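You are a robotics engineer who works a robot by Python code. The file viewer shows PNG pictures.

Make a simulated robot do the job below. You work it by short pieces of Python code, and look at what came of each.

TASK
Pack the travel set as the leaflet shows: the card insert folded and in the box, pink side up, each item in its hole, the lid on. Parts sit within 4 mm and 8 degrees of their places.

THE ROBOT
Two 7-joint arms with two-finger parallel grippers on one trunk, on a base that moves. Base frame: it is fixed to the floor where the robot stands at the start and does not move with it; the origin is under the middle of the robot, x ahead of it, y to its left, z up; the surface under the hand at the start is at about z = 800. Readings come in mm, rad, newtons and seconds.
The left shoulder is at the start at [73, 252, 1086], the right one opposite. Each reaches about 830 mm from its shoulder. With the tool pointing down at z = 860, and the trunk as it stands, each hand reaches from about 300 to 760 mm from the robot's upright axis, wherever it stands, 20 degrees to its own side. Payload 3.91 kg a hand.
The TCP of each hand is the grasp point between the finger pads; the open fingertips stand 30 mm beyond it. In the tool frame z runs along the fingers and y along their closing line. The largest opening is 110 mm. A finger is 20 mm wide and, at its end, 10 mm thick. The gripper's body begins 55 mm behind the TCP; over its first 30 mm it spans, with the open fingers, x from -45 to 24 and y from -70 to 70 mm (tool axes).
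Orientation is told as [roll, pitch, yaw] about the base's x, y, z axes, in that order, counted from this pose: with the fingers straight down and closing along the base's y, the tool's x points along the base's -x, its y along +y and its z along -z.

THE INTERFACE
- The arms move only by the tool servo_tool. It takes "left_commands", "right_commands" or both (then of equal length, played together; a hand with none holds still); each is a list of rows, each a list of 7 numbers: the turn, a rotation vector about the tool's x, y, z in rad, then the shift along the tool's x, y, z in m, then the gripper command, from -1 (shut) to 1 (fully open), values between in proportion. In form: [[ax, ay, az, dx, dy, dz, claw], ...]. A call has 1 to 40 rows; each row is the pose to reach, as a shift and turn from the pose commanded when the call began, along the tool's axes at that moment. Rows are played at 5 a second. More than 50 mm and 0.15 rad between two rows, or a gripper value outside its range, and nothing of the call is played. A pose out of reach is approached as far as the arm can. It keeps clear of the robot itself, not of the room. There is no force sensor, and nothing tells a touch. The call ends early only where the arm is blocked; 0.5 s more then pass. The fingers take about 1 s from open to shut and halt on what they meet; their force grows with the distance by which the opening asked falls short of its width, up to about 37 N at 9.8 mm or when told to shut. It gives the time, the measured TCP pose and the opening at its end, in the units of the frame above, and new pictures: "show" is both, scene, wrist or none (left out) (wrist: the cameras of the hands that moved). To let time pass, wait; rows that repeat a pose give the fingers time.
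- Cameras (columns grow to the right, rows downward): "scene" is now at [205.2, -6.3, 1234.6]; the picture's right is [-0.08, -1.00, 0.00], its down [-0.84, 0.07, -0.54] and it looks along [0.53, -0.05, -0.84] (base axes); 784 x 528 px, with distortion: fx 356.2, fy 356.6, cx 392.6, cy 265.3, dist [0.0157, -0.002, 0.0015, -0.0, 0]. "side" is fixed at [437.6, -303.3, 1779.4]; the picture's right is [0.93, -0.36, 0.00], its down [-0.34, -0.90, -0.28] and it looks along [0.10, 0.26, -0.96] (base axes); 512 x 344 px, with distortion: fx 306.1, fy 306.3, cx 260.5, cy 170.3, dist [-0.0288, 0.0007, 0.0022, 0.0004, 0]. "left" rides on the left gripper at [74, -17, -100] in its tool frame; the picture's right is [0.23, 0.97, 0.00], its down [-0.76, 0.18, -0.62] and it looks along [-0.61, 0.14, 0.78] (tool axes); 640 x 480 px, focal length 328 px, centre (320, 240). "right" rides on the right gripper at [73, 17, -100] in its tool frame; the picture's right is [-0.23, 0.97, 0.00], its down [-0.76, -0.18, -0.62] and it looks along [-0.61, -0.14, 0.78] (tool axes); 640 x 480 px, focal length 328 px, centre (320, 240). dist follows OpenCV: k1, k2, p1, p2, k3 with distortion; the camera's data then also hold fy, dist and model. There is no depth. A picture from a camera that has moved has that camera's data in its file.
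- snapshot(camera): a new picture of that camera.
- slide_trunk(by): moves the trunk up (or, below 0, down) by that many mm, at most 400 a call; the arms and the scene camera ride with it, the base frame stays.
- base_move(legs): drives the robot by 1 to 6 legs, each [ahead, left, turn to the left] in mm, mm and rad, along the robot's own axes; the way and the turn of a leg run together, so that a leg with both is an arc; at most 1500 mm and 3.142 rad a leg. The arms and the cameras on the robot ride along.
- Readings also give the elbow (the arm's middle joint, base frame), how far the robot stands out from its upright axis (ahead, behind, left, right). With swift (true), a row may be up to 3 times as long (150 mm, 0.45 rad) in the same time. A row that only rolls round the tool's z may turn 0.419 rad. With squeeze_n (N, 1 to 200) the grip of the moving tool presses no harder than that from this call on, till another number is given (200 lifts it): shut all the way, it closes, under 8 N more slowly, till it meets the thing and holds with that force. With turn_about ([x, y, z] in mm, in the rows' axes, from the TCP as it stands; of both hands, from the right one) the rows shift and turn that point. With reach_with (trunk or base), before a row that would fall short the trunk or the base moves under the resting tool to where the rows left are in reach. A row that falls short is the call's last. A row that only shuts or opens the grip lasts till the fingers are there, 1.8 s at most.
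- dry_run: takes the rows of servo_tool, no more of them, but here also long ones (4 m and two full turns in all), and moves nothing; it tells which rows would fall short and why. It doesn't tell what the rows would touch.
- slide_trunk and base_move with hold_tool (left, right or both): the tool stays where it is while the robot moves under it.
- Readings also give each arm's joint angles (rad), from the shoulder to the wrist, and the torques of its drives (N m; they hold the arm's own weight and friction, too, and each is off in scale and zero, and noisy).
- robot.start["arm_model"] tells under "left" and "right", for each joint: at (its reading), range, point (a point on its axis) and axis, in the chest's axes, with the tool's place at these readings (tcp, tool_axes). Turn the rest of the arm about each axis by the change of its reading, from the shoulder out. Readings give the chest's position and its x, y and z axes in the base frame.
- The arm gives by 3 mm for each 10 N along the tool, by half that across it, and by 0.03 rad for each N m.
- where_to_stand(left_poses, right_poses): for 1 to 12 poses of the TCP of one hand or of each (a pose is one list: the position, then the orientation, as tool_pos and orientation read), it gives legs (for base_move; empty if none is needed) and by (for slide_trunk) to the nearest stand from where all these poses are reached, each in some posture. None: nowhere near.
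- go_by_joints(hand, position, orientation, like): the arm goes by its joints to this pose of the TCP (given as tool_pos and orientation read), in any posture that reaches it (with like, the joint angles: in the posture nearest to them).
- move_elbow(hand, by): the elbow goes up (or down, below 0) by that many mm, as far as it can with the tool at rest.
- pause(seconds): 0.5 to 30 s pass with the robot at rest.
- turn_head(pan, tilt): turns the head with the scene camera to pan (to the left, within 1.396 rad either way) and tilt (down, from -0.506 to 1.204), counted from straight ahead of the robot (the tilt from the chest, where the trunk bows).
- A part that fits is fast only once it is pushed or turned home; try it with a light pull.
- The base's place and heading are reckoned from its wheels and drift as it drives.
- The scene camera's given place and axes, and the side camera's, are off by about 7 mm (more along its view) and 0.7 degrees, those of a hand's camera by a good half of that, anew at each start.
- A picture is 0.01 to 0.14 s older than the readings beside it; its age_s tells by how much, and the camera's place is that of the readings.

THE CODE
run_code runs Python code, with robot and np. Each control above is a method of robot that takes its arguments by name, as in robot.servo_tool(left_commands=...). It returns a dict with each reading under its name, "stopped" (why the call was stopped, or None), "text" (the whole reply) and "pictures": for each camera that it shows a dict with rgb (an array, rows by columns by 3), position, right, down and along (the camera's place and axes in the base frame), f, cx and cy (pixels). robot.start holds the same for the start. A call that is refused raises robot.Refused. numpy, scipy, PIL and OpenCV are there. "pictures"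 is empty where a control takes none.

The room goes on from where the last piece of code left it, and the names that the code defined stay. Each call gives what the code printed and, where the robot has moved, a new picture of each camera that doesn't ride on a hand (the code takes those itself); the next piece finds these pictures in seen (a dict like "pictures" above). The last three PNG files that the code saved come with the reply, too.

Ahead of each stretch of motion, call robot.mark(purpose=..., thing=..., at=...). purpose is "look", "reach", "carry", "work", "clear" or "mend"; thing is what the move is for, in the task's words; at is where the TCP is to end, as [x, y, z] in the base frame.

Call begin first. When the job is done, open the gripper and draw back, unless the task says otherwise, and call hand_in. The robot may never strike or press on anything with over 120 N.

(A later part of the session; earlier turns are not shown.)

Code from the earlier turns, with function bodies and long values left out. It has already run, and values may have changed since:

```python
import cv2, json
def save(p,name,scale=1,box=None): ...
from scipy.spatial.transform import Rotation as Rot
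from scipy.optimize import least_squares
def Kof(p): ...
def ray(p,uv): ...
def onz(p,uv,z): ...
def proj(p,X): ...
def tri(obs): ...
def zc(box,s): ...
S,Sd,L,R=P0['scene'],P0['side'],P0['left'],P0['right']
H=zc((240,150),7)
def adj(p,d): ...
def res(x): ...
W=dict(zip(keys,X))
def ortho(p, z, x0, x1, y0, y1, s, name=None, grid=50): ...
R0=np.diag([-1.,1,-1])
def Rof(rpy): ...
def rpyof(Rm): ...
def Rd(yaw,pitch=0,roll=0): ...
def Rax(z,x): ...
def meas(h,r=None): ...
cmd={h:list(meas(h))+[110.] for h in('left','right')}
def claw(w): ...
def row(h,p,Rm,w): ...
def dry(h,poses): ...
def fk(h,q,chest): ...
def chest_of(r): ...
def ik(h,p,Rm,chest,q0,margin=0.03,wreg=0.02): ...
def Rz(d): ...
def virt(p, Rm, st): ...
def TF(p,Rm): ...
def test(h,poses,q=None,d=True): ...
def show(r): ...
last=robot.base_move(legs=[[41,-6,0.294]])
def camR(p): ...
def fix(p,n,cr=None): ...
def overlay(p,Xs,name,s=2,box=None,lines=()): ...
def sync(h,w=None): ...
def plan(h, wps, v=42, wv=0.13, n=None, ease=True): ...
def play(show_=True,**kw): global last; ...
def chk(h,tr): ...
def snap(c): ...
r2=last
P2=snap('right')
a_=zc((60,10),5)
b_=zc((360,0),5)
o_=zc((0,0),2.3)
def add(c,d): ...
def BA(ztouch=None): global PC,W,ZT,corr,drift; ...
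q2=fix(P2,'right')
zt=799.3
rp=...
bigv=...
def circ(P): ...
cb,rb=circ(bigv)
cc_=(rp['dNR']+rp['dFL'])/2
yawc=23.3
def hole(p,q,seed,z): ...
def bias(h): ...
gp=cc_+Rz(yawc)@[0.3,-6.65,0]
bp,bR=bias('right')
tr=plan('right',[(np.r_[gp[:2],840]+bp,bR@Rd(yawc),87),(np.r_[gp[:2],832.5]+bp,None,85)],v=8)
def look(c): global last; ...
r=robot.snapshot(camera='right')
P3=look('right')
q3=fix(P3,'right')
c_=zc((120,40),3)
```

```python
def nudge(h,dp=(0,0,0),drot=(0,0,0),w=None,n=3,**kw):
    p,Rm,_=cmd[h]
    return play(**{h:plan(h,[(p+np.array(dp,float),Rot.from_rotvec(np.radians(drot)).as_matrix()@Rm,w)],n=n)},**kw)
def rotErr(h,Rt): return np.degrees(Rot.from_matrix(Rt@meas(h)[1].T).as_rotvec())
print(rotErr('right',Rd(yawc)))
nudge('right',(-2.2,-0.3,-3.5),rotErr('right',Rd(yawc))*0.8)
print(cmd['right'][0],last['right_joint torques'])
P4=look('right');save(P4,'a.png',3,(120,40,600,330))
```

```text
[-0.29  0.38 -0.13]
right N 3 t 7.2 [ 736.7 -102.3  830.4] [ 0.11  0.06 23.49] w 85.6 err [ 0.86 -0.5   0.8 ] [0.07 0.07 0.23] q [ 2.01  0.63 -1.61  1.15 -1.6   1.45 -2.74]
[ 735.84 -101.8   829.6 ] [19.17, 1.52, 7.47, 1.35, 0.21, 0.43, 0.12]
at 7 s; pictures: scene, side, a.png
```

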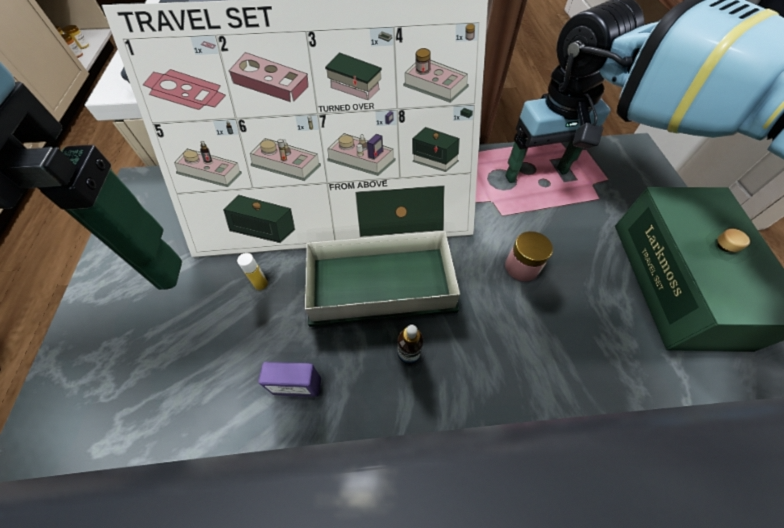

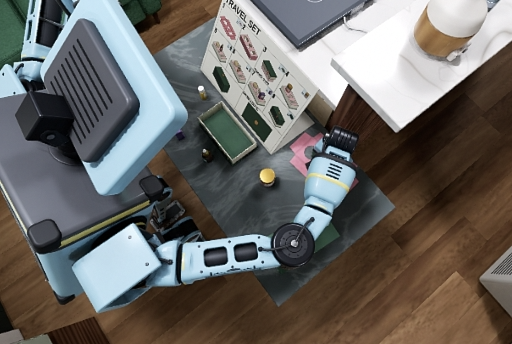

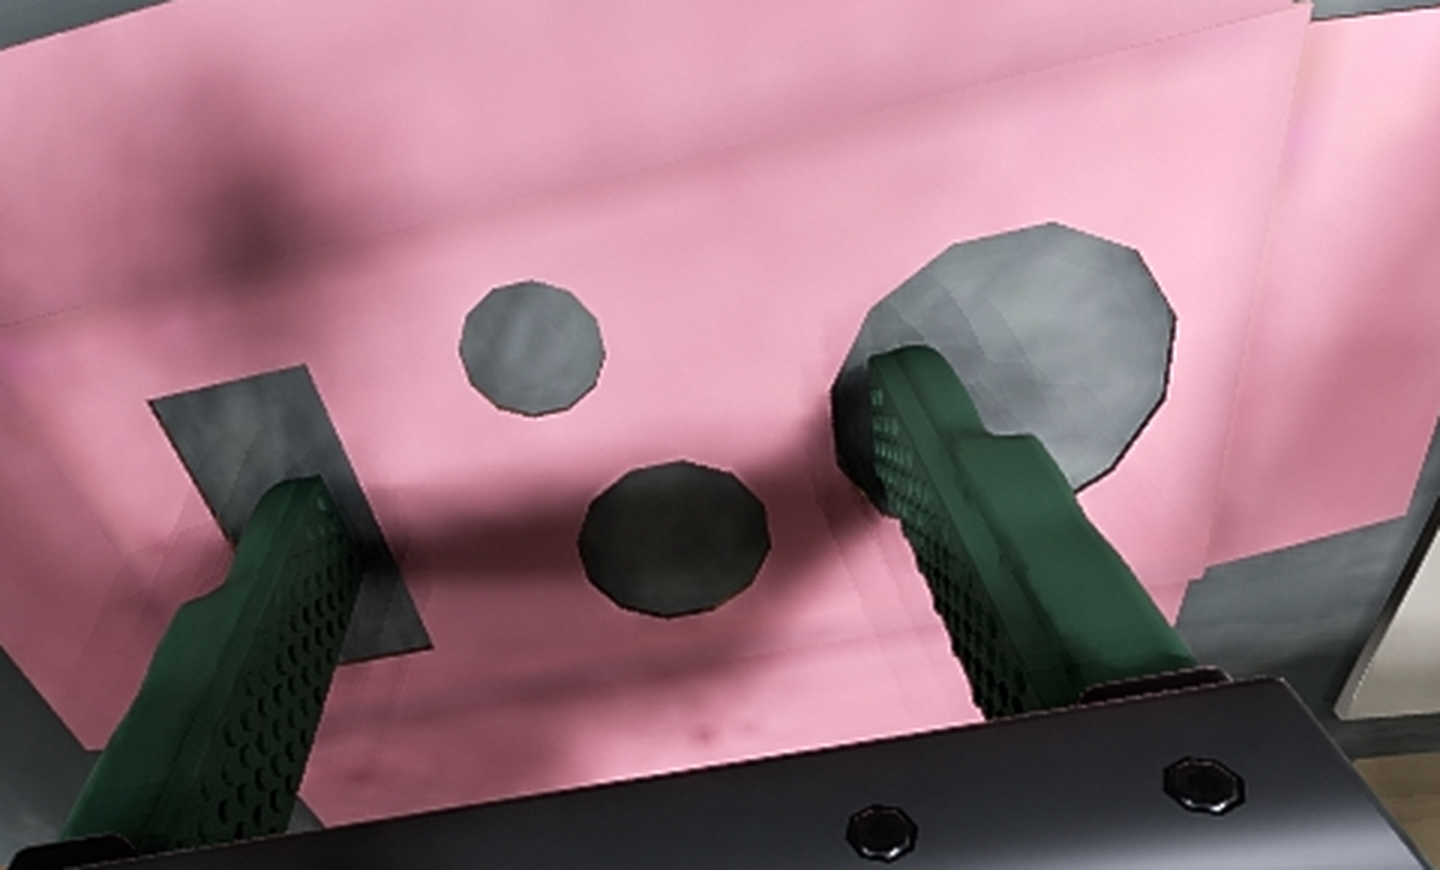

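```python
from scipy.ndimage import map_coordinates,gaussian_filter
def gon(c,r,a0=15): return [np.array([c[0]+r*np.cos(np.radians(a0+30*i)),c[1]+r*np.sin(np.radians(a0+30*i)),0]) for i in range(13)]
def segs(P): return [(np.array(a,float),np.array(b,float)) for a,b in zip(P,P[1:])]
CG=dict(big=(0.2,54.6,25.6),small=(-22.7,-12.2,10.3),mid=(16.2,1.8,16.0),rect=(-28.4,29.2,-71.0,-45.1))
def holesegs(g=None):
    g=g or CG;s=[]
    for k in('big','small','mid'): s+=segs(gon(g[k][:2],g[k][2]))
    u0,u1,v0,v1=g['rect'];s+=segs([(u0,v0,0),(u1,v0,0),(u1,v1,0),(u0,v1,0),(u0,v0,0)])
    return s
def gray(p): return gaussian_filter(p['rgb'].astype(float)@[.5,.3,.2],.5)
def fingermask(p):
    im=p['rgb'].astype(float);m=((im[...,1]>im[...,0]*1.35+3)&(im[...,1]>im[...,2]*1.05)).astype(np.uint8)
    return cv2.dilate(cv2.morphologyEx(m,cv2.MORPH_OPEN,np.ones((3,3))),np.ones((7,7)))
def edgefit(views,model,x0,sig,step=2.5,ranges=(6,3,2),pol=0,minG=4,chan=None,verbose=True):
    # views: list of (cam, mask); model(x)-> list of (a,b[,pol]) world segments
    x=np.array(x0,float);x0=x.copy();sig=np.array(sig,float);Gs=[(chan or gray)(q) for q,_ in views]
    for rg in ranges:
        sg=model(x);dat=[]
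        for vi,(q,mask) in enumerate(views):
            h,w=Gs[vi].shape
            for si,s in enumerate(sg):
                a,b=s[:2];pl=s[2] if len(s)>2 else pol
                n=max(1,int(np.linalg.norm(b-a)/step));ts=(np.arange(n)+.5)/n
                if ((np.array([a,b])-q['position'])@q['along']).min()<10: continue
                U=proj(q,a+ts[:,None]*(b-a));d=np.diff(proj(q,[a,b]),axis=0)[0];d/=np.linalg.norm(d)+1e-9;nn=np.array([-d[1],d[0]])
                for t,u in zip(ts,U):
                    if not(rg+2<u[0]<w-rg-3 and rg+2<u[1]<h-rg-3): continue
                    if mask is not None and mask[int(u[1]),int(u[0])]: continue
                    o=np.arange(-rg-1,rg+1.01,.25);pp=u+o[:,None]*nn
                    pr=np.mean([map_coordinates(Gs[vi],(pp+k*d)[:,::-1].T,order=1) for k in(-1,0,1)],0)
                    g=pr[4:]-pr[:-4];g=np.abs(g) if pl==0 else g*pl;i=g.argmax()
                    if g[i]<minG or i==0 or i==len(g)-1: continue
                    lo,hi=max(0,i-3),min(len(g),i+4);ww=np.clip(g[lo:hi]-.6*g[i],0,None);oo=(ww*o[2:-2][lo:hi]).sum()/ww.sum()
                    dat.append((vi,si,t,u+oo*nn,nn))
        vi_=np.array([d[0] for d in dat]);si_=np.array([d[1] for d in dat]);t_=np.array([d[2] for d in dat]);U_=np.array([d[3] for d in dat]);N_=np.array([d[4] for d in dat])
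        def f(x):
            sg=model(x);A_=np.array([s[0] for s in sg]);B_=np.array([s[1] for s in sg]);X_=A_[si_]+t_[:,None]*(B_-A_)[si_];r=np.zeros(len(dat))
            for vi,(q,_) in enumerate(views):
                m=vi_==vi
                if m.any(): r[m]=((proj(q,X_[m])-U_[m])*N_[m]).sum(1)
            return np.r_[r/.4,(x-x0)/sig]
        s=least_squares(f,x,loss='cauchy',x_scale=np.minimum(sig,1));x=s.x
    if verbose: print('n',len(dat),'med px',round(float(np.median(np.abs(s.fun[:len(dat)]))*.4),2))
    return x
def pose6(x): return np.array(x[:3]),Rot.from_euler('xyz',x[3:6],degrees=True).as_matrix()
def place(sg,x):
    p,Rm=pose6(x);return [(p+Rm@s[0],p+Rm@s[1])+tuple(s[2:]) for s in sg]
# refine hole geometry in P2
def gm(x): return dict(big=x[0:3],small=x[3:6],mid=x[6:9],rect=x[9:13])
xc=np.r_[cc_,0,0,yawc]
g0=np.r_[CG['big'],CG['small'],CG['mid'],CG['rect']]
for pol in(1,-1):
    g=edgefit([(q2,fingermask(P2))],lambda x:place(holesegs(gm(x)),xc),g0,[2]*13,ranges=(3,2),pol=pol);print(g)
```

```text
n 171 med px 0.06
[  0.23  54.52  25.71 -22.47 -12.26  10.8   16.3    1.75  16.45 -28.34  29.37 -71.08 -45.22]
n 56 med px 0.14
[  0.04  54.78  24.59 -20.23 -12.1    7.69  16.4    1.99  15.22 -28.4   28.17 -69.99 -45.1 ]
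at 7 s; pictures: none, as the robot has not moved
```

```python
g=edgefit([(q2,fingermask(P2))],lambda x:place(holesegs(gm(x)),xc),g0,[2]*13,ranges=(3,2),pol=1);CG=gm(g)
# camera in tool frame
def camtool(p,r,h):
    tp,tR=meas(h,r);return tR.T@(p['position']-tp),tR.T@camR(p)
print(camtool(P2,r2,'right'),camtool(P4,last,'right'),camtool(R,robot.start,'right'))
MT={'right':camtool(P4,last,'right'),'left':camtool(L,robot.start,'left')}
def toolof(p,h):
    t,Rc=MT[h];tR=camR(p)@Rc.T;return p['position']-tR@t,tR
def cardfit(p,x0,h='right',ranges=(8,4,2,2)):
    x=edgefit([(fix(p,h),fingermask(p))],lambda x:place(holesegs(),x),x0,[10,10,10,5,5,5],ranges=ranges,pol=1)
    tp,tR=toolof(p,h);cp,cR=pose6(x)
    print('card',x,'in tool',tR.T@(cp-tp),np.degrees(Rot.from_matrix(R0@tR.T@cR).as_rotvec()),'tool',tp)
    return x
for p in(P2,P3,P4): x=cardfit(p,xc)
```

```text
n 171 med px 0.06
(array([ 74.14,  16.2 , -99.09]), array([[-0.23, -0.76, -0.61],
       [ 0.97, -0.18, -0.14],
       [-0.  , -0.63,  0.78]])) (array([ 73.83,  16.21, -99.29]), array([[-0.23, -0.76, -0.61],
       [ 0.97, -0.18, -0.14],
       [ 0.  , -0.62,  0.78]])) (array([ 72.08,  16.57, -98.78]), array([[-0.23, -0.76, -0.61],
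       [ 0.97, -0.18, -0.14],
       [ 0.  , -0.62,  0.78]]))
n 171 med px 0.05
card [734.03 -95.21 799.31  -0.01   0.07  23.3 ] in tool [10.14 12.17 50.03] [ 0.02 -0.17 -0.04] tool [ 748.34 -102.26  849.3 ]
n 163 med px 0.07
card [735.1  -95.48 798.94   0.     0.31  23.33] in tool [ 1.11  7.52 31.95] [-0.23  0.56 -0.08] tool [ 739.03 -102.11  830.86]
n 162 med px 0.06
card [734.8  -95.27 799.64  -0.17   0.2   23.36] in tool [-1.09  7.14 30.77] [-0.28  0.14 -0.13] tool [ 736.7  -102.3   830.39]
at 7 s; pictures: none, as the robot has not moved
```

```python
nudge('right',(0.6,0.3,-2.0),n=2)
print(cmd['right'][0],last['right_joint torques'])
P5=look('right');x=cardfit(P5,x)
```

```text
right N 2 t 7.8 [ 736.6 -102.3  830.3] [ 0.   -0.06 23.66] w 85.5 err [ 0.16 -0.8   2.7 ] [ 0.01 -0.08  0.41] q [ 2.01  0.63 -1.61  1.14 -1.6   1.45 -2.75]
[ 736.44 -101.5   827.6 ] [17.02, 0.41, 6.77, 0.19, 0.09, 0.12, 0.0]
n 162 med px 0.07
card [734.86 -95.34 799.65  -0.15   0.22  23.33] in tool [-1.31  7.1  30.63] [-0.12  0.19 -0.26] tool [ 736.52 -102.35  830.28]
at 8 s; pictures: scene, side
```

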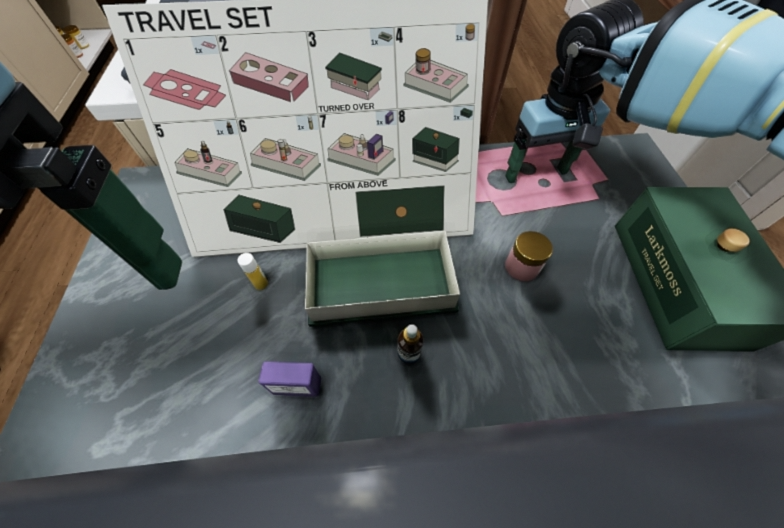

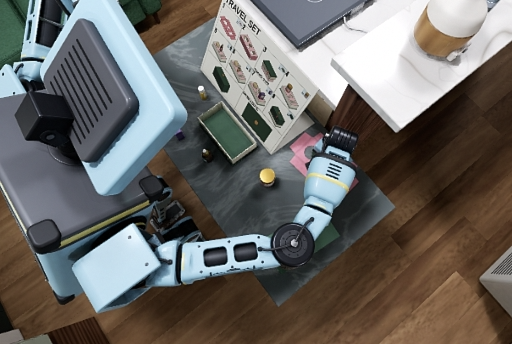

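```python
p,Rm,_=cmd['right']
play(right=[(p+[0,0,0.8],Rm,71)]*4,squeeze_n=4.5)
print(last['right_joint torques'])
P6=look('right');x=cardfit(P6,x);save(P6,'a.png',3,(120,40,600,330))
```

```text
right N 4 t 9.4 [ 736.9 -102.2  830.3] [ 0.    0.   23.15] w 76.3 err [ 0.46 -0.7   1.9 ] [-0.01 -0.03 -0.11] q [ 2.01  0.63 -1.61  1.14 -1.6   1.45 -2.74]
[18.02, 0.72, 7.14, 0.61, -0.03, 0.11, 0.03]
n 156 med px 0.06
card [735.06 -96.07 800.76  -0.1    0.16  23.52] in tool [-0.57  6.39 30.57] [-0.09  0.1   0.38] tool [ 737.07 -102.15  831.33]
at 9 s; pictures: scene, side, a.png
```

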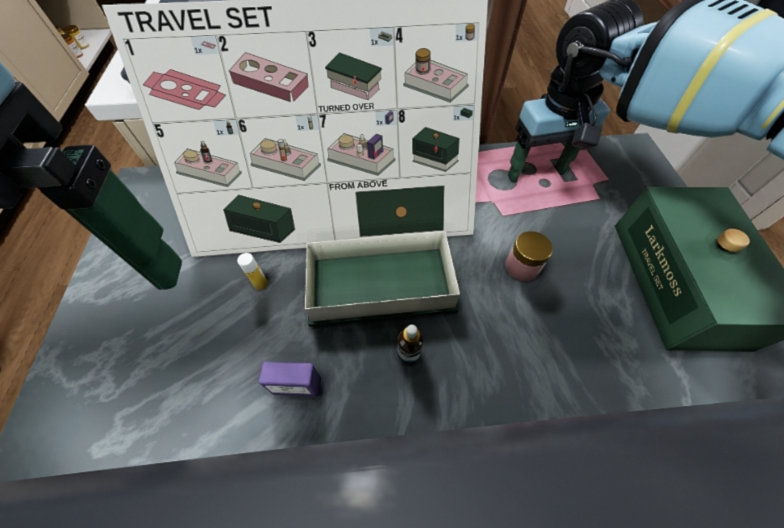

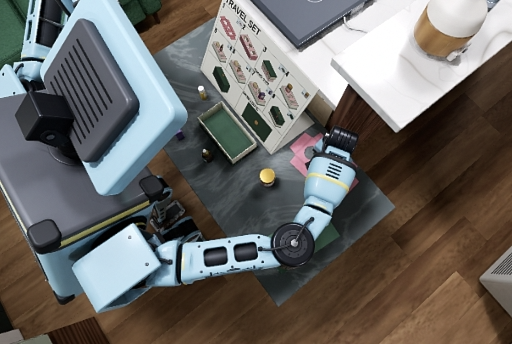

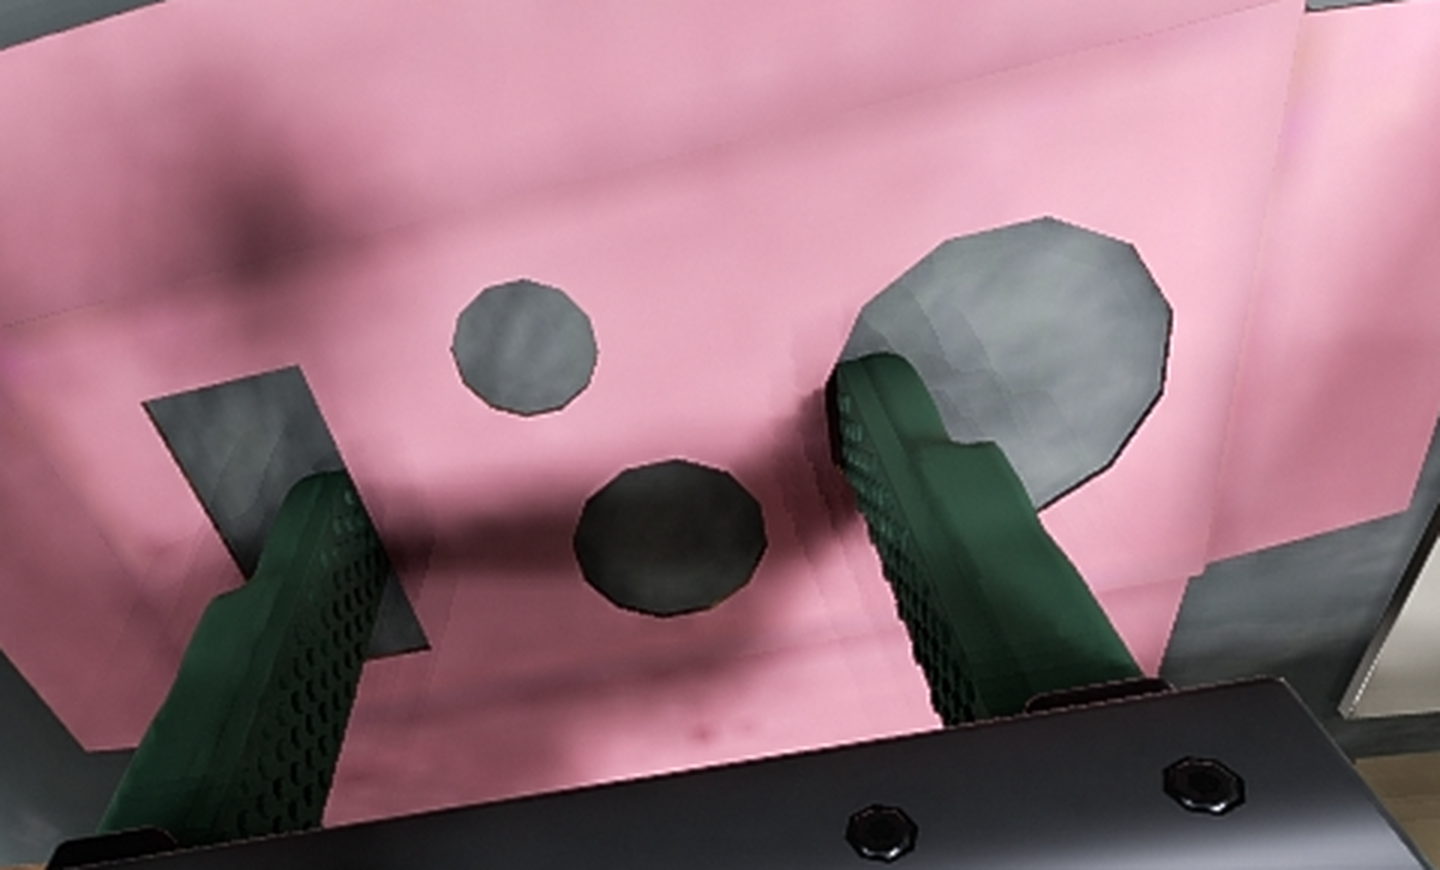

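```python
ex=Rz(17)@[1,0,0];ey=Rz(17)@[0,1,0];ez=np.array([0,0,1.])
robot.mark(purpose='carry',thing='card insert',at=[735,-112,855])
p,Rm,_=cmd['right']
play(right=plan('right',[(p+[0,0,6],None,None),(p+[0,0,26]-10*ey-4*ex,None,None)],v=7))
P7=look('right');x=cardfit(P7,x+np.r_[meas('right')[0]-[736.9,-102.2,830.3],0,0,0]);save(P7,'a.png',2)
```

```text
right N 7 t 11.6 [ 736.3 -112.7  852.9] [ 0.    0.   23.15] w 75.1 err [ 0.76 -0.46 -1.5 ] [-0.01 -0.03 -0.11] q [ 2.05  0.67 -1.59  1.18 -1.59  1.5  -2.74]
n 21 med px 0.31
card [ 733.9  -106.84  823.23    0.04   -0.29   24.1 ] in tool [-0.66  6.1  29.39] [-0.02 -0.35  0.96] tool [ 735.73 -112.73  852.62]
at 12 s; pictures: scene, side, a.png
```

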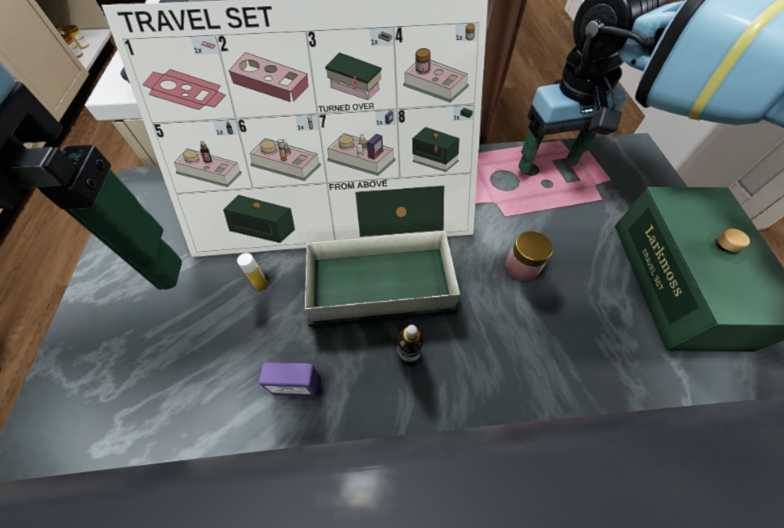

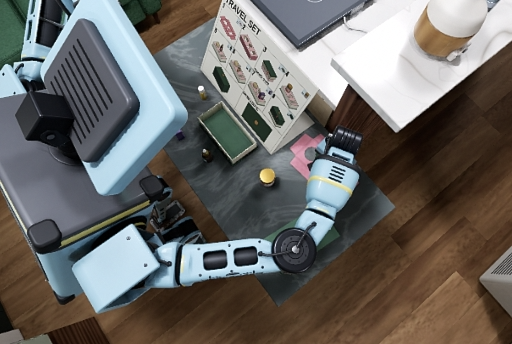

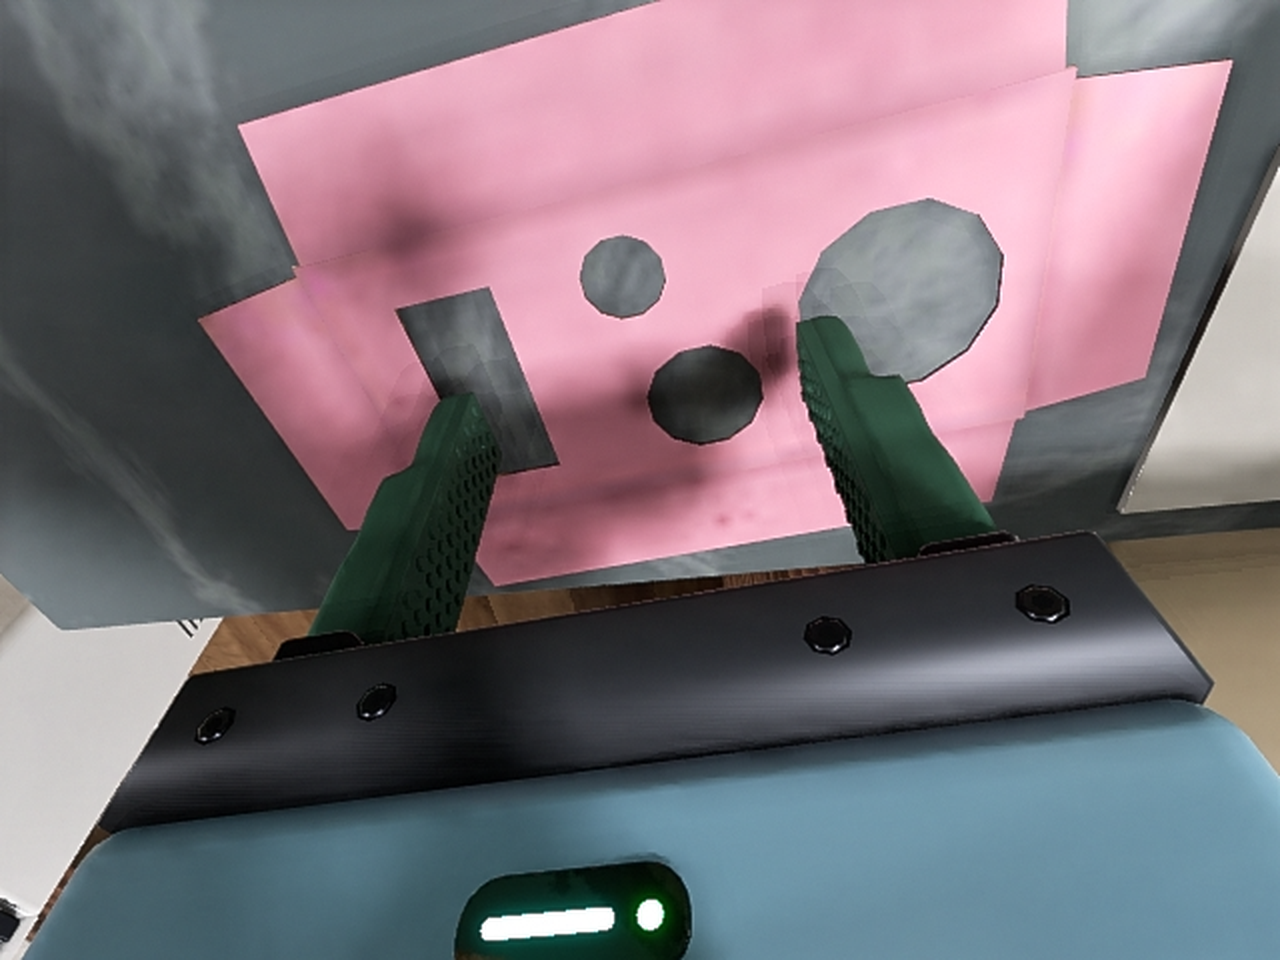

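```python
q7=fix(P7,'right')
b0=onz(q7,(901/2,291/2),800);print(b0)
x7=cardfit(P7,np.r_[734.5,-100,800,0,0,23.3],ranges=(12,8,4,2))
print(x7-np.r_[735.06,-96.07,800.76,0,0,23.5])
save(P7,'a.png',10,(390,90,520,210));save(P7,'b.png',10,(180,130,300,250))
```

```text
[708.86 -50.92 800.  ]
n 157 med px 0.05
card [733.86 -99.88 798.62   0.02   0.21  23.43] in tool [-3.38 12.5  54.  ] [-0.04  0.16  0.28] tool [ 735.73 -112.73  852.62]
[-1.2  -3.81 -2.14  0.02  0.21 -0.07]
at 12 s; pictures: a.png, b.png
```

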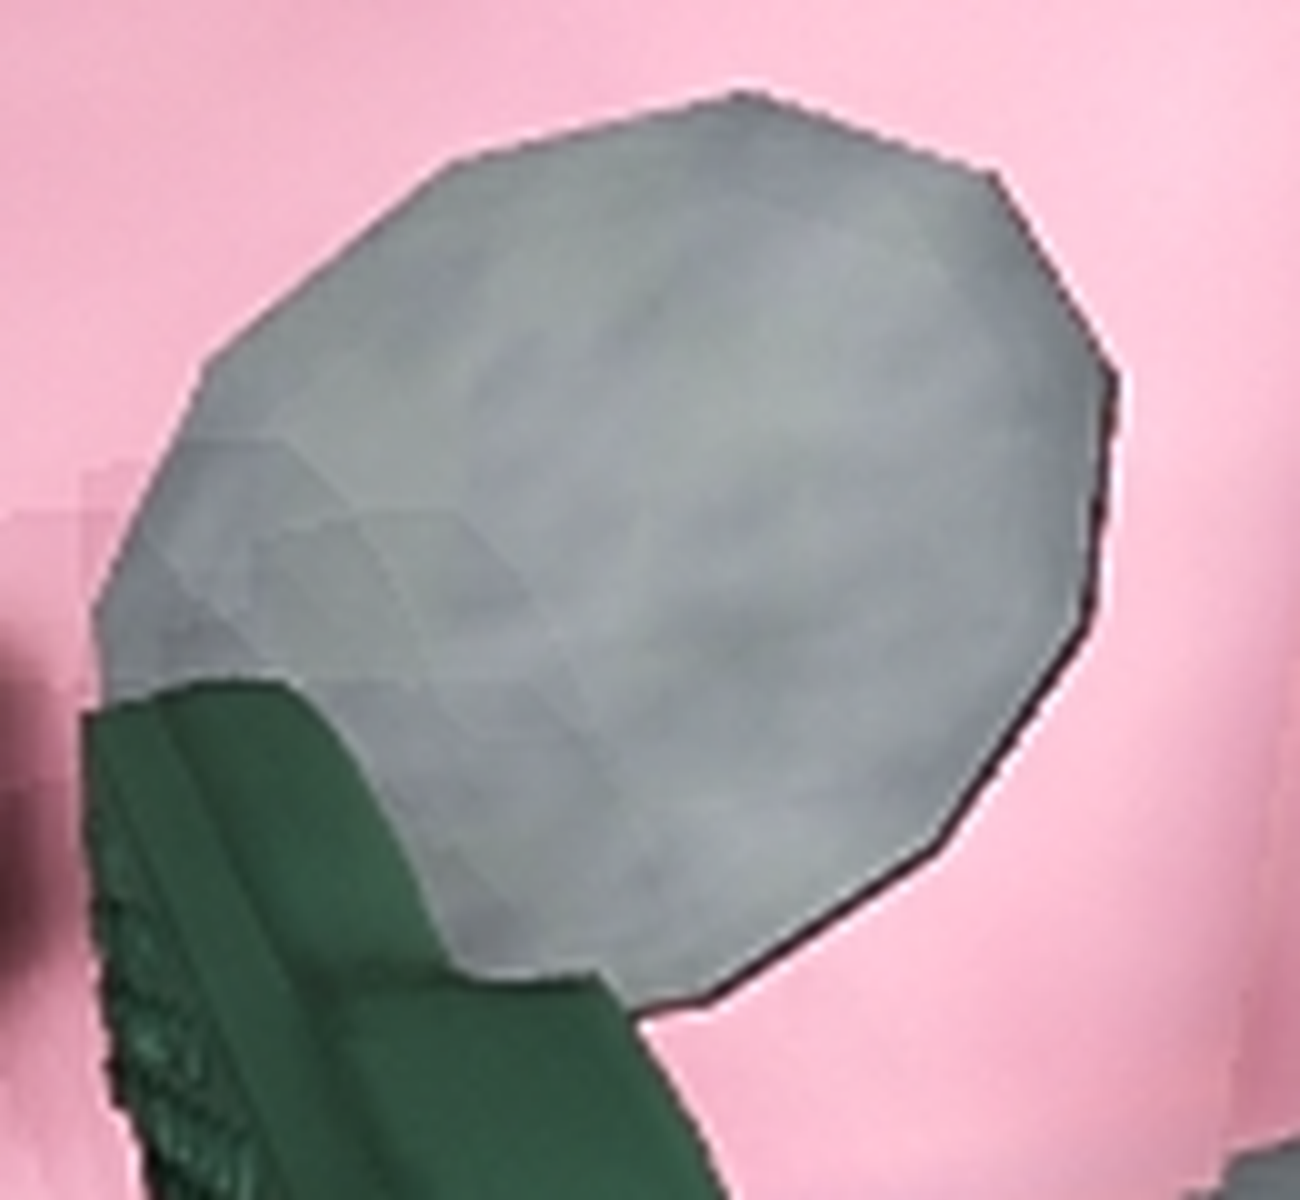

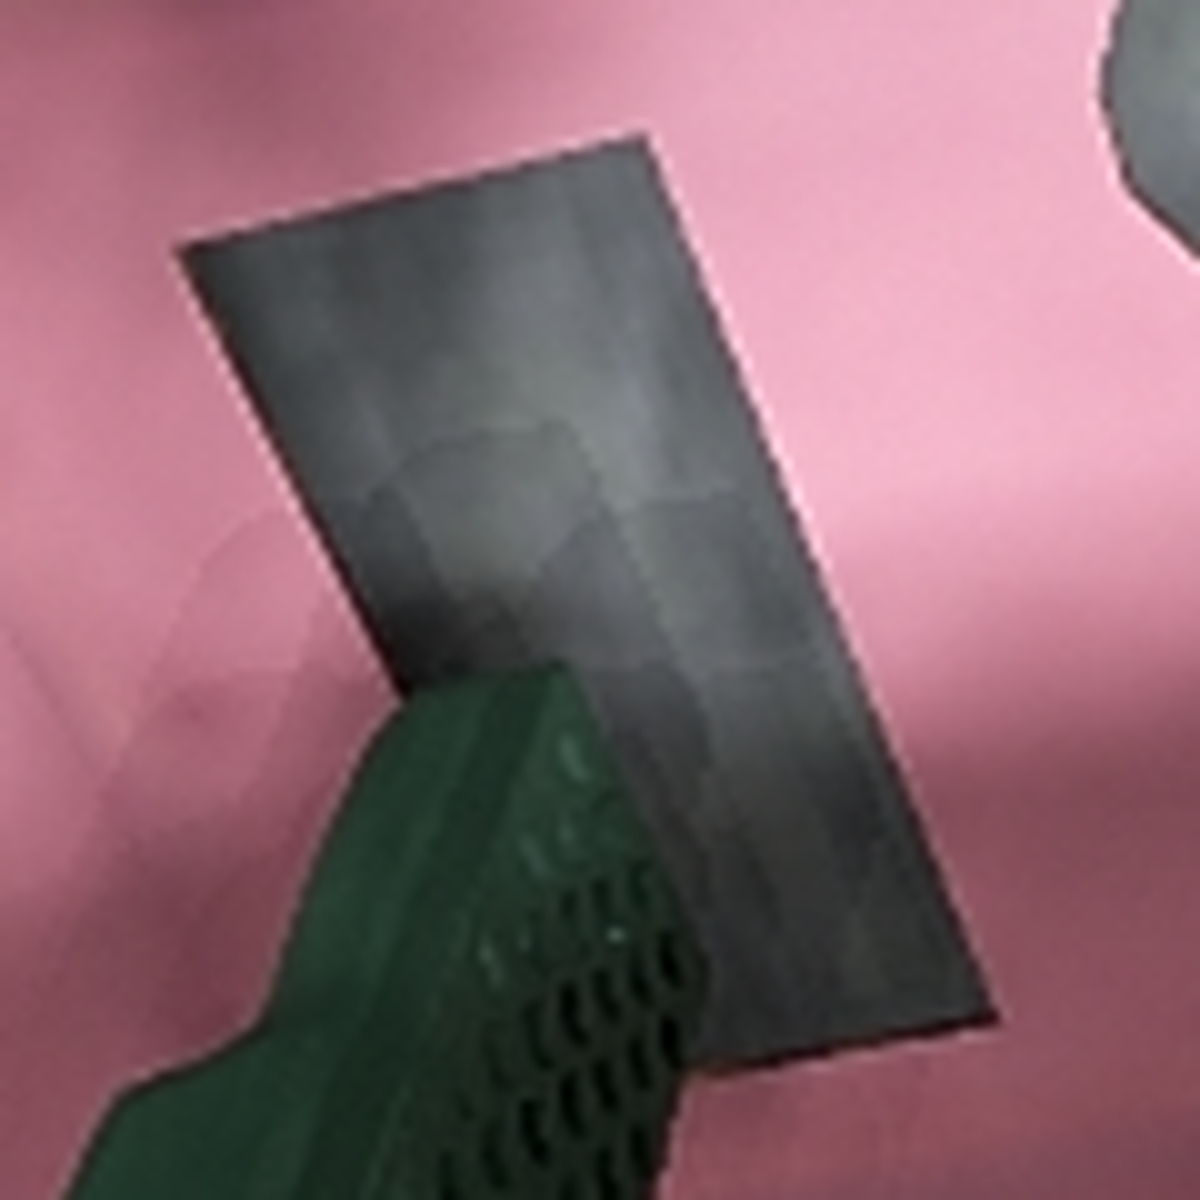

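```python
O=np.array([36.,-3.2,0])
def toR(p): return Rz(17).T@(np.array(p,float)-O)
def toW(p): return Rz(17)@np.array(p,float)+O
c1=onz(PC['Sd'],H(1086,399),799.3);c2=onz(q7,(62/2,630/2),799);print(c1,c2,toR(c1),toR(c2))
for uv in[(200,618),(850,567)]: print('far edge',toR(onz(q7,(uv[0]/2,uv[1]/2),799)))
for uv in[(5,570)]: print('right edge',toR(onz(q7,(uv[0]/2,uv[1]/2),799)))
for k in('table_NR','lid_FL','lid_FR','jartop','leaf_R','box_NL','box_FR'): print(k,toR(W[k]))
print('card',toR(x7[:3]))
cr_=(c1+c2)/2;tcorner=cr_-22*(Rz(-28)@[1,0,0]);tcorner[2]=830;print(tcorner)
dry('right',[(tcorner,Rd(-28)),(tcorner-[0,0,18],Rd(-28))])
print(robot.where_to_stand(right_poses=[list(tcorner)+[0,0,-.49],list(tcorner+[0,0,60])+[0,0,-.49],[737,-106,830,0,0,.41]])['text'])
```

```text
[ 888.43 -307.85  799.3 ] [ 889.45 -306.76  799.  ] [ 726.11 -540.57  799.3 ] [ 727.4  -539.82  799.  ]
far edge [ 727.3  -484.48  799.  ]
far edge [ 729.6  -247.06  799.  ]
right edge [ 694.8  -537.57  799.  ]
table_NR [ 248.34 -540.21  798.88]
lid_FL [ 517.93 -384.66  883.75]
lid_FR [ 507.57 -490.91  882.95]
jartop [ 459.01 -219.44  852.64]
leaf_R [ 523.91 -162.27  799.14]
box_NL [402.52  81.94 841.8 ]
box_FR [ 504.03 -109.22  839.22]
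card [ 639.1  -296.49  798.62]
[ 869.51 -296.98  830.  ]
right hand would fall short: row 1, 2 (row 1: the arm is stretched; short by 80.0 mm and 0.314 rad; no clear posture reaches the last pose from here; it does with the base 100.0 mm ahead and 0.0 to the left and the trunk moved by -150.0; with reach_with the robot looks for a place from which the rows are in reach)
legs: [[150.0, -150.0, 0.0]]
by: 0.0
at 12 s; pictures: scene, side
```

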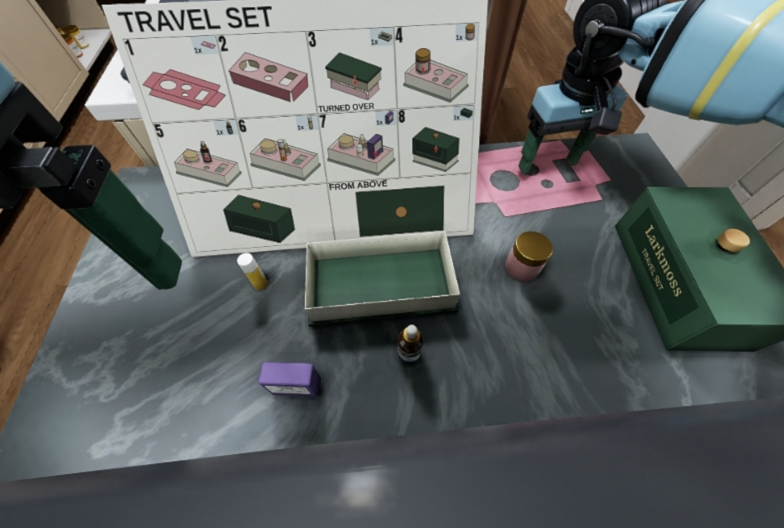

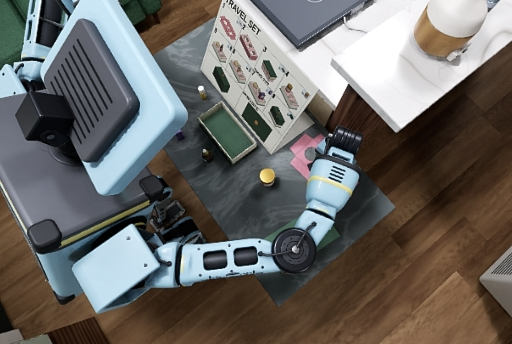

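```python
Sn=look('scene');Sdn=look('side')
save(Sn,'a.png',4,(440,0,784,260));save(Sdn,'b.png',4,(280,0,512,300))
for dx,dy in[(70,-100),(90,-100),(60,-150),(100,-60),(110,-110)]:
    sh=Rz(17)@[dx,dy,0]
    ps=[(np.array([737,-106,830])-sh,Rd(23.3)),(np.array([810,-230,830])-sh,Rd(0)),(tcorner-sh,Rd(-28)),(tcorner-[0,0,18]-sh,Rd(-28)),(tcorner+[-20,10,60]-sh,Rd(-28))]
    print(dx,dy);dry('right',ps);q=np.array(last['right_joint angles'])
    for p,Rm in ps:
        q,e,a=ik('right',p,Rm,chest_of(last),q)
        print('   ',q,round(e,1))
```

```text
70 -100
every row is in reach
    [ 2.01  0.64 -1.61  1.55 -1.65  1.47 -2.34] 0.0
    [ 2.    0.81 -1.6   1.34 -1.62  1.45 -2.31] 0.0
    [ 2.    0.76 -1.58  0.97 -1.59  1.46 -2.15] 0.0
    [ 1.97  0.75 -1.58  0.95 -1.59  1.42 -2.15] 0.0
    [ 2.1   0.82 -1.56  1.14 -1.58  1.57 -2.04] 0.0
90 -100
every row is in reach
    [ 2.01  0.68 -1.62  1.64 -1.66  1.47 -2.29] 0.0
    [ 2.    0.86 -1.6   1.45 -1.63  1.45 -2.26] 0.0
    [ 2.    0.84 -1.58  1.11 -1.6   1.45 -2.08] 0.0
    [ 1.97  0.83 -1.59  1.1  -1.6   1.42 -2.09] 0.0
    [ 2.09  0.89 -1.56  1.27 -1.58  1.57 -1.99] 0.0
60 -150
every row is in reach
    [ 2.01  0.5  -1.61  1.46 -1.65  1.47 -2.29] 0.0
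    [ 2.01  0.7  -1.6   1.32 -1.62  1.46 -2.23] 0.0
    [ 2.    0.68 -1.58  0.99 -1.6   1.46 -2.05] 0.0
    [ 1.97  0.67 -1.58  0.98 -1.6   1.43 -2.05] 0.0
    [ 2.1   0.74 -1.56  1.16 -1.58  1.57 -1.94] 0.0
100 -60
every row is in reach
    [ 2.    0.79 -1.62  1.7  -1.66  1.46 -2.34] 0.0
    [ 2.    0.95 -1.6   1.45 -1.62  1.45 -2.34] 0.0
    [ 2.    0.89 -1.58  1.08 -1.59  1.45 -2.17] 0.0
    [ 1.96  0.88 -1.59  1.07 -1.59  1.41 -2.17] 0.0
    [ 2.09  0.96 -1.56  1.25 -1.58  1.57 -2.07] 0.0
110 -110
every row is in reach
    [ 2.    0.69 -1.62  1.73 -1.67  1.47 -2.21] 0.0
    [ 2.    0.9  -1.6   1.56 -1.64  1.45 -2.19] 0.0
    [ 1.99  0.9  -1.58  1.26 -1.61  1.45 -2.  ] 0.0
    [ 1.96  0.89 -1.59  1.24 -1.61  1.42 -2.  ] 0.0
    [ 2.09  0.94 -1.56  1.39 -1.58  1.57 -1.91] 0.0
at 12 s; pictures: scene, side, a.png, b.png
```

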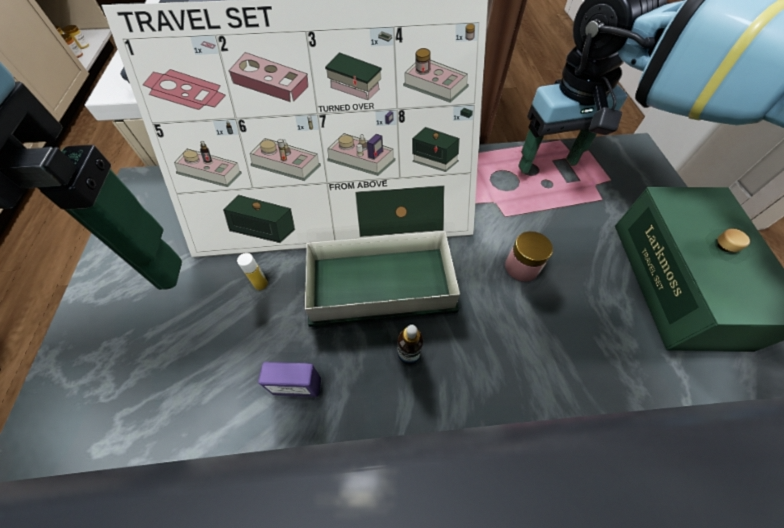

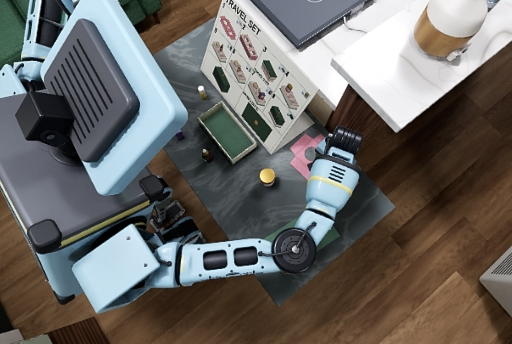

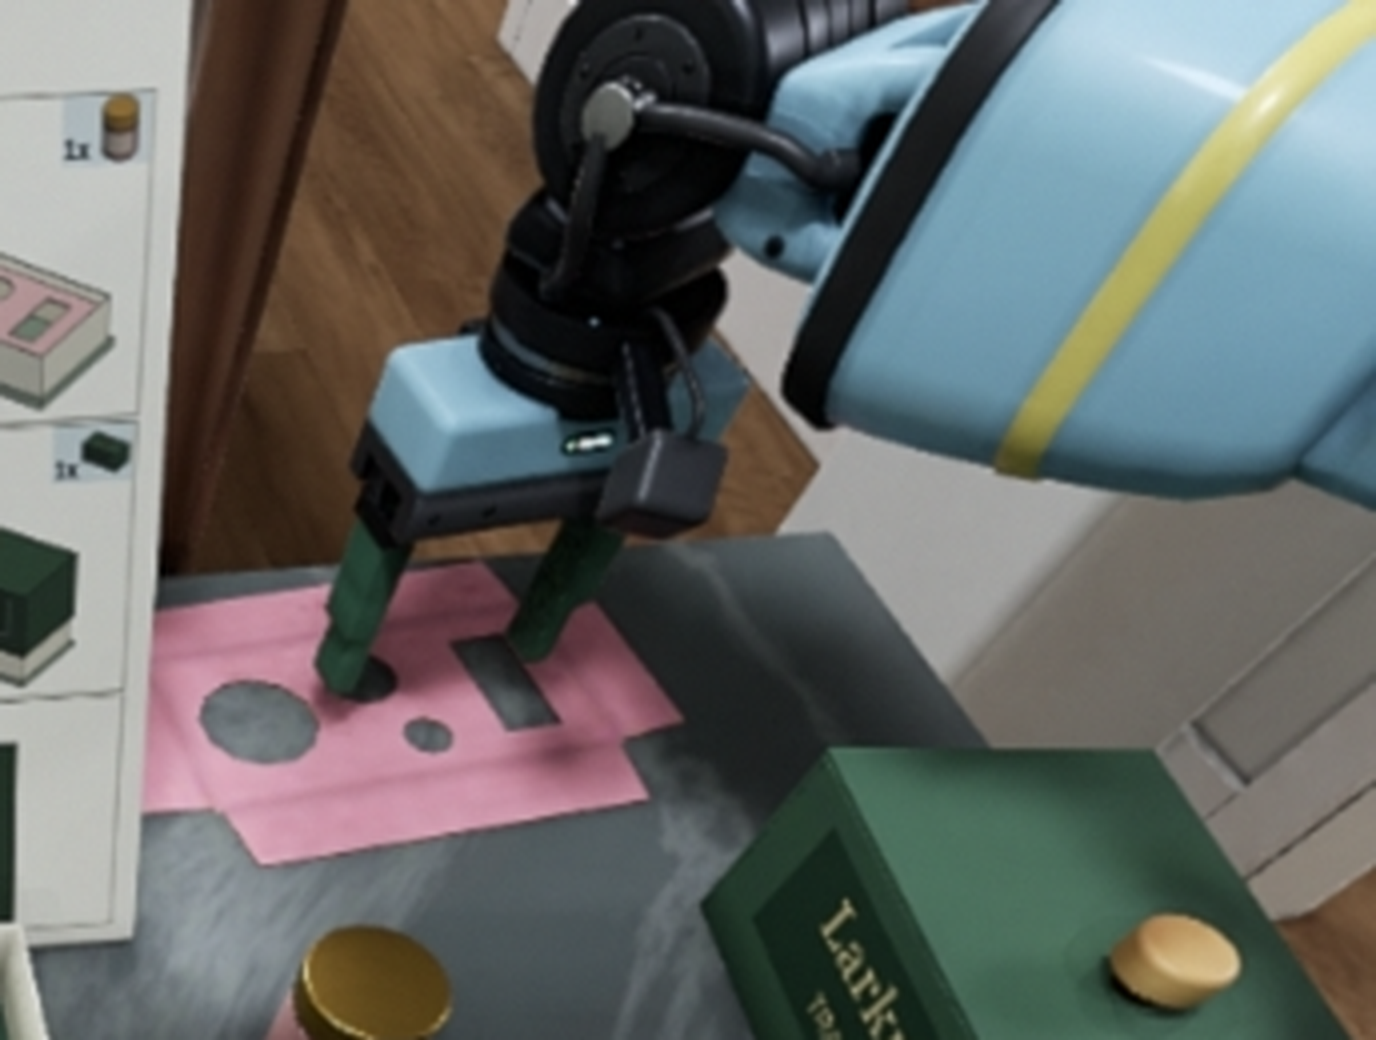

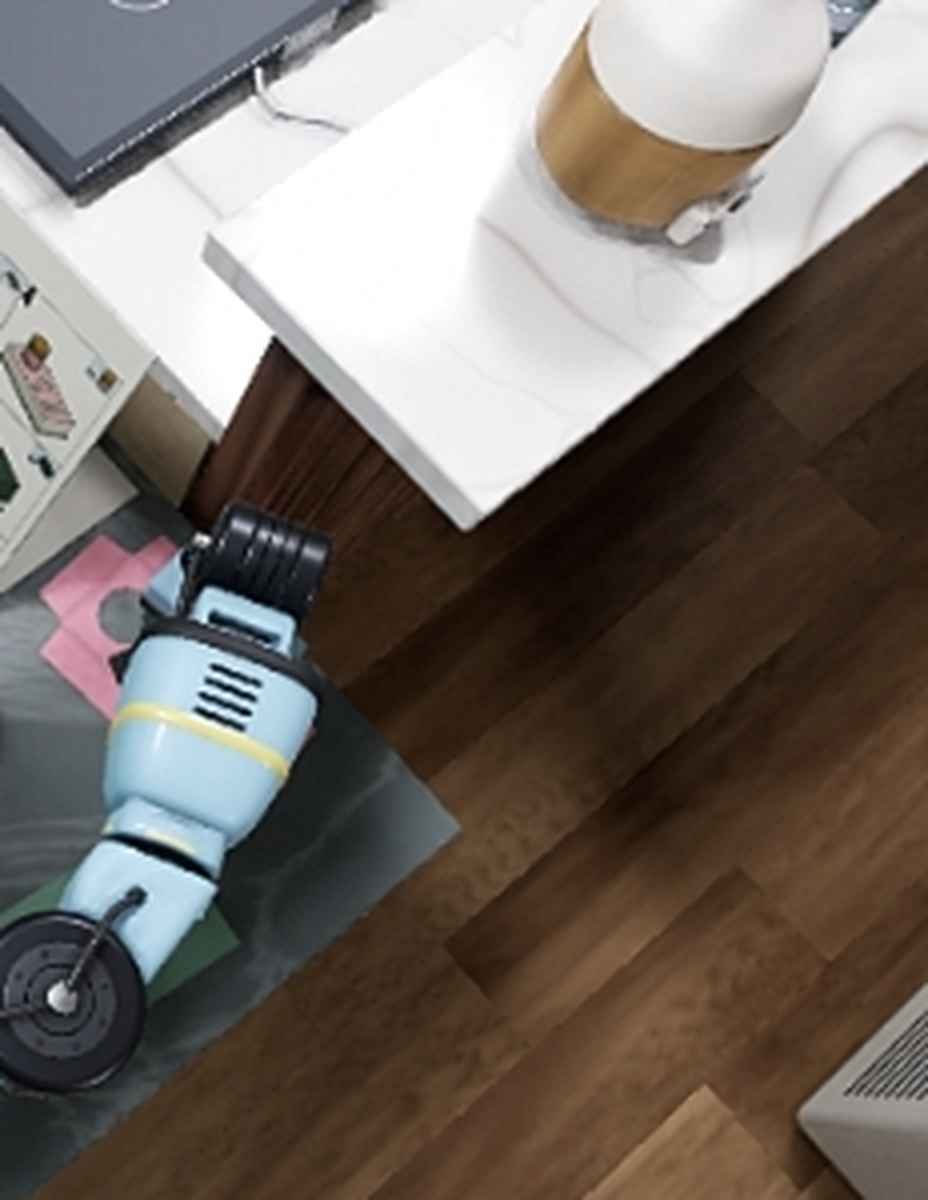

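```python
qs=fix(Sn,'scene');qd=fix(Sdn,'side');sa=zc((440,0),4);sb=zc((280,0),4)
def vline(obs2):
    A_=[];b_2=[]
    for q,uv in obs2:
        o,v=ray(q,uv);n=np.array([-v[1],v[0]]);n/=np.linalg.norm(n);A_.append(n);b_2.append(n@o[:2])
    return np.linalg.lstsq(np.array(A_),np.array(b_2),rcond=None)[0]
e=vline([(qs,sa(345,0)),(qs,sa(197,572)),(qd,sb(420,485)),(qd,sb(335,565))]);print(e,toR(np.r_[e,0]))
for z in(900,950,1000,1050,1100): print(z,toR(onz(qd,sb(473,522),z)),toR(onz(qd,sb(205,240),z)),toR(onz(qd,sb(466,532),z-30)))
```

```text
[970.51 -36.19] [ 884.03 -304.78    0.  ]
900 [ 857.2  -363.04  900.  ] [861.91 -47.86 900.  ] [ 865.96 -364.36  870.  ]
950 [ 825.  -365.3  950. ] [829.44 -68.28 950.  ] [ 834.35 -366.46  920.  ]
1000 [ 792.8  -367.55 1000.  ] [ 796.97  -88.7  1000.  ] [ 802.74 -368.57  970.  ]
1050 [ 760.6  -369.81 1050.  ] [ 764.5  -109.12 1050.  ] [ 771.13 -370.68 1020.  ]
1100 [ 728.4  -372.07 1100.  ] [ 732.03 -129.53 1100.  ] [ 739.52 -372.79 1070.  ]
at 12 s; pictures: none, as the robot has not moved
```

```python
robot.mark(purpose='mend',thing='card insert',at=[736,-112,853])
last=robot.base_move(legs=[[78,-105,0]],hold_tool='right');show(last)
sync('left');sync('right')
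P8=look('right');x8=cardfit(P8,x7,ranges=(12,8,4,2));save(P8,'a.png',2)
```

```text
t 14.9 stopped None
left [400.0, 186.2, 1089.1] [-0.11 -0.06 16.73] 110.1 [ 2.5   0.8  -1.27  2.27  2.17 -1.81  1.59]
right [734.7, -108.5, 853.5] [ 0.    0.   23.15] 70.6 [ 2.04  0.67 -1.59  1.61 -1.63  1.51 -2.31]
base [142.1, -76.5, 0.292] chest [197.0, -57.7, 1094.8]
n 157 med px 0.04
card [734.37 -98.07 799.25   0.05   0.26  23.59] in tool [-3.06  9.67 53.92] [-0.06  0.17  0.32] tool [ 735.5  -108.22  853.16]
at 15 s; pictures: scene, side, a.png
```

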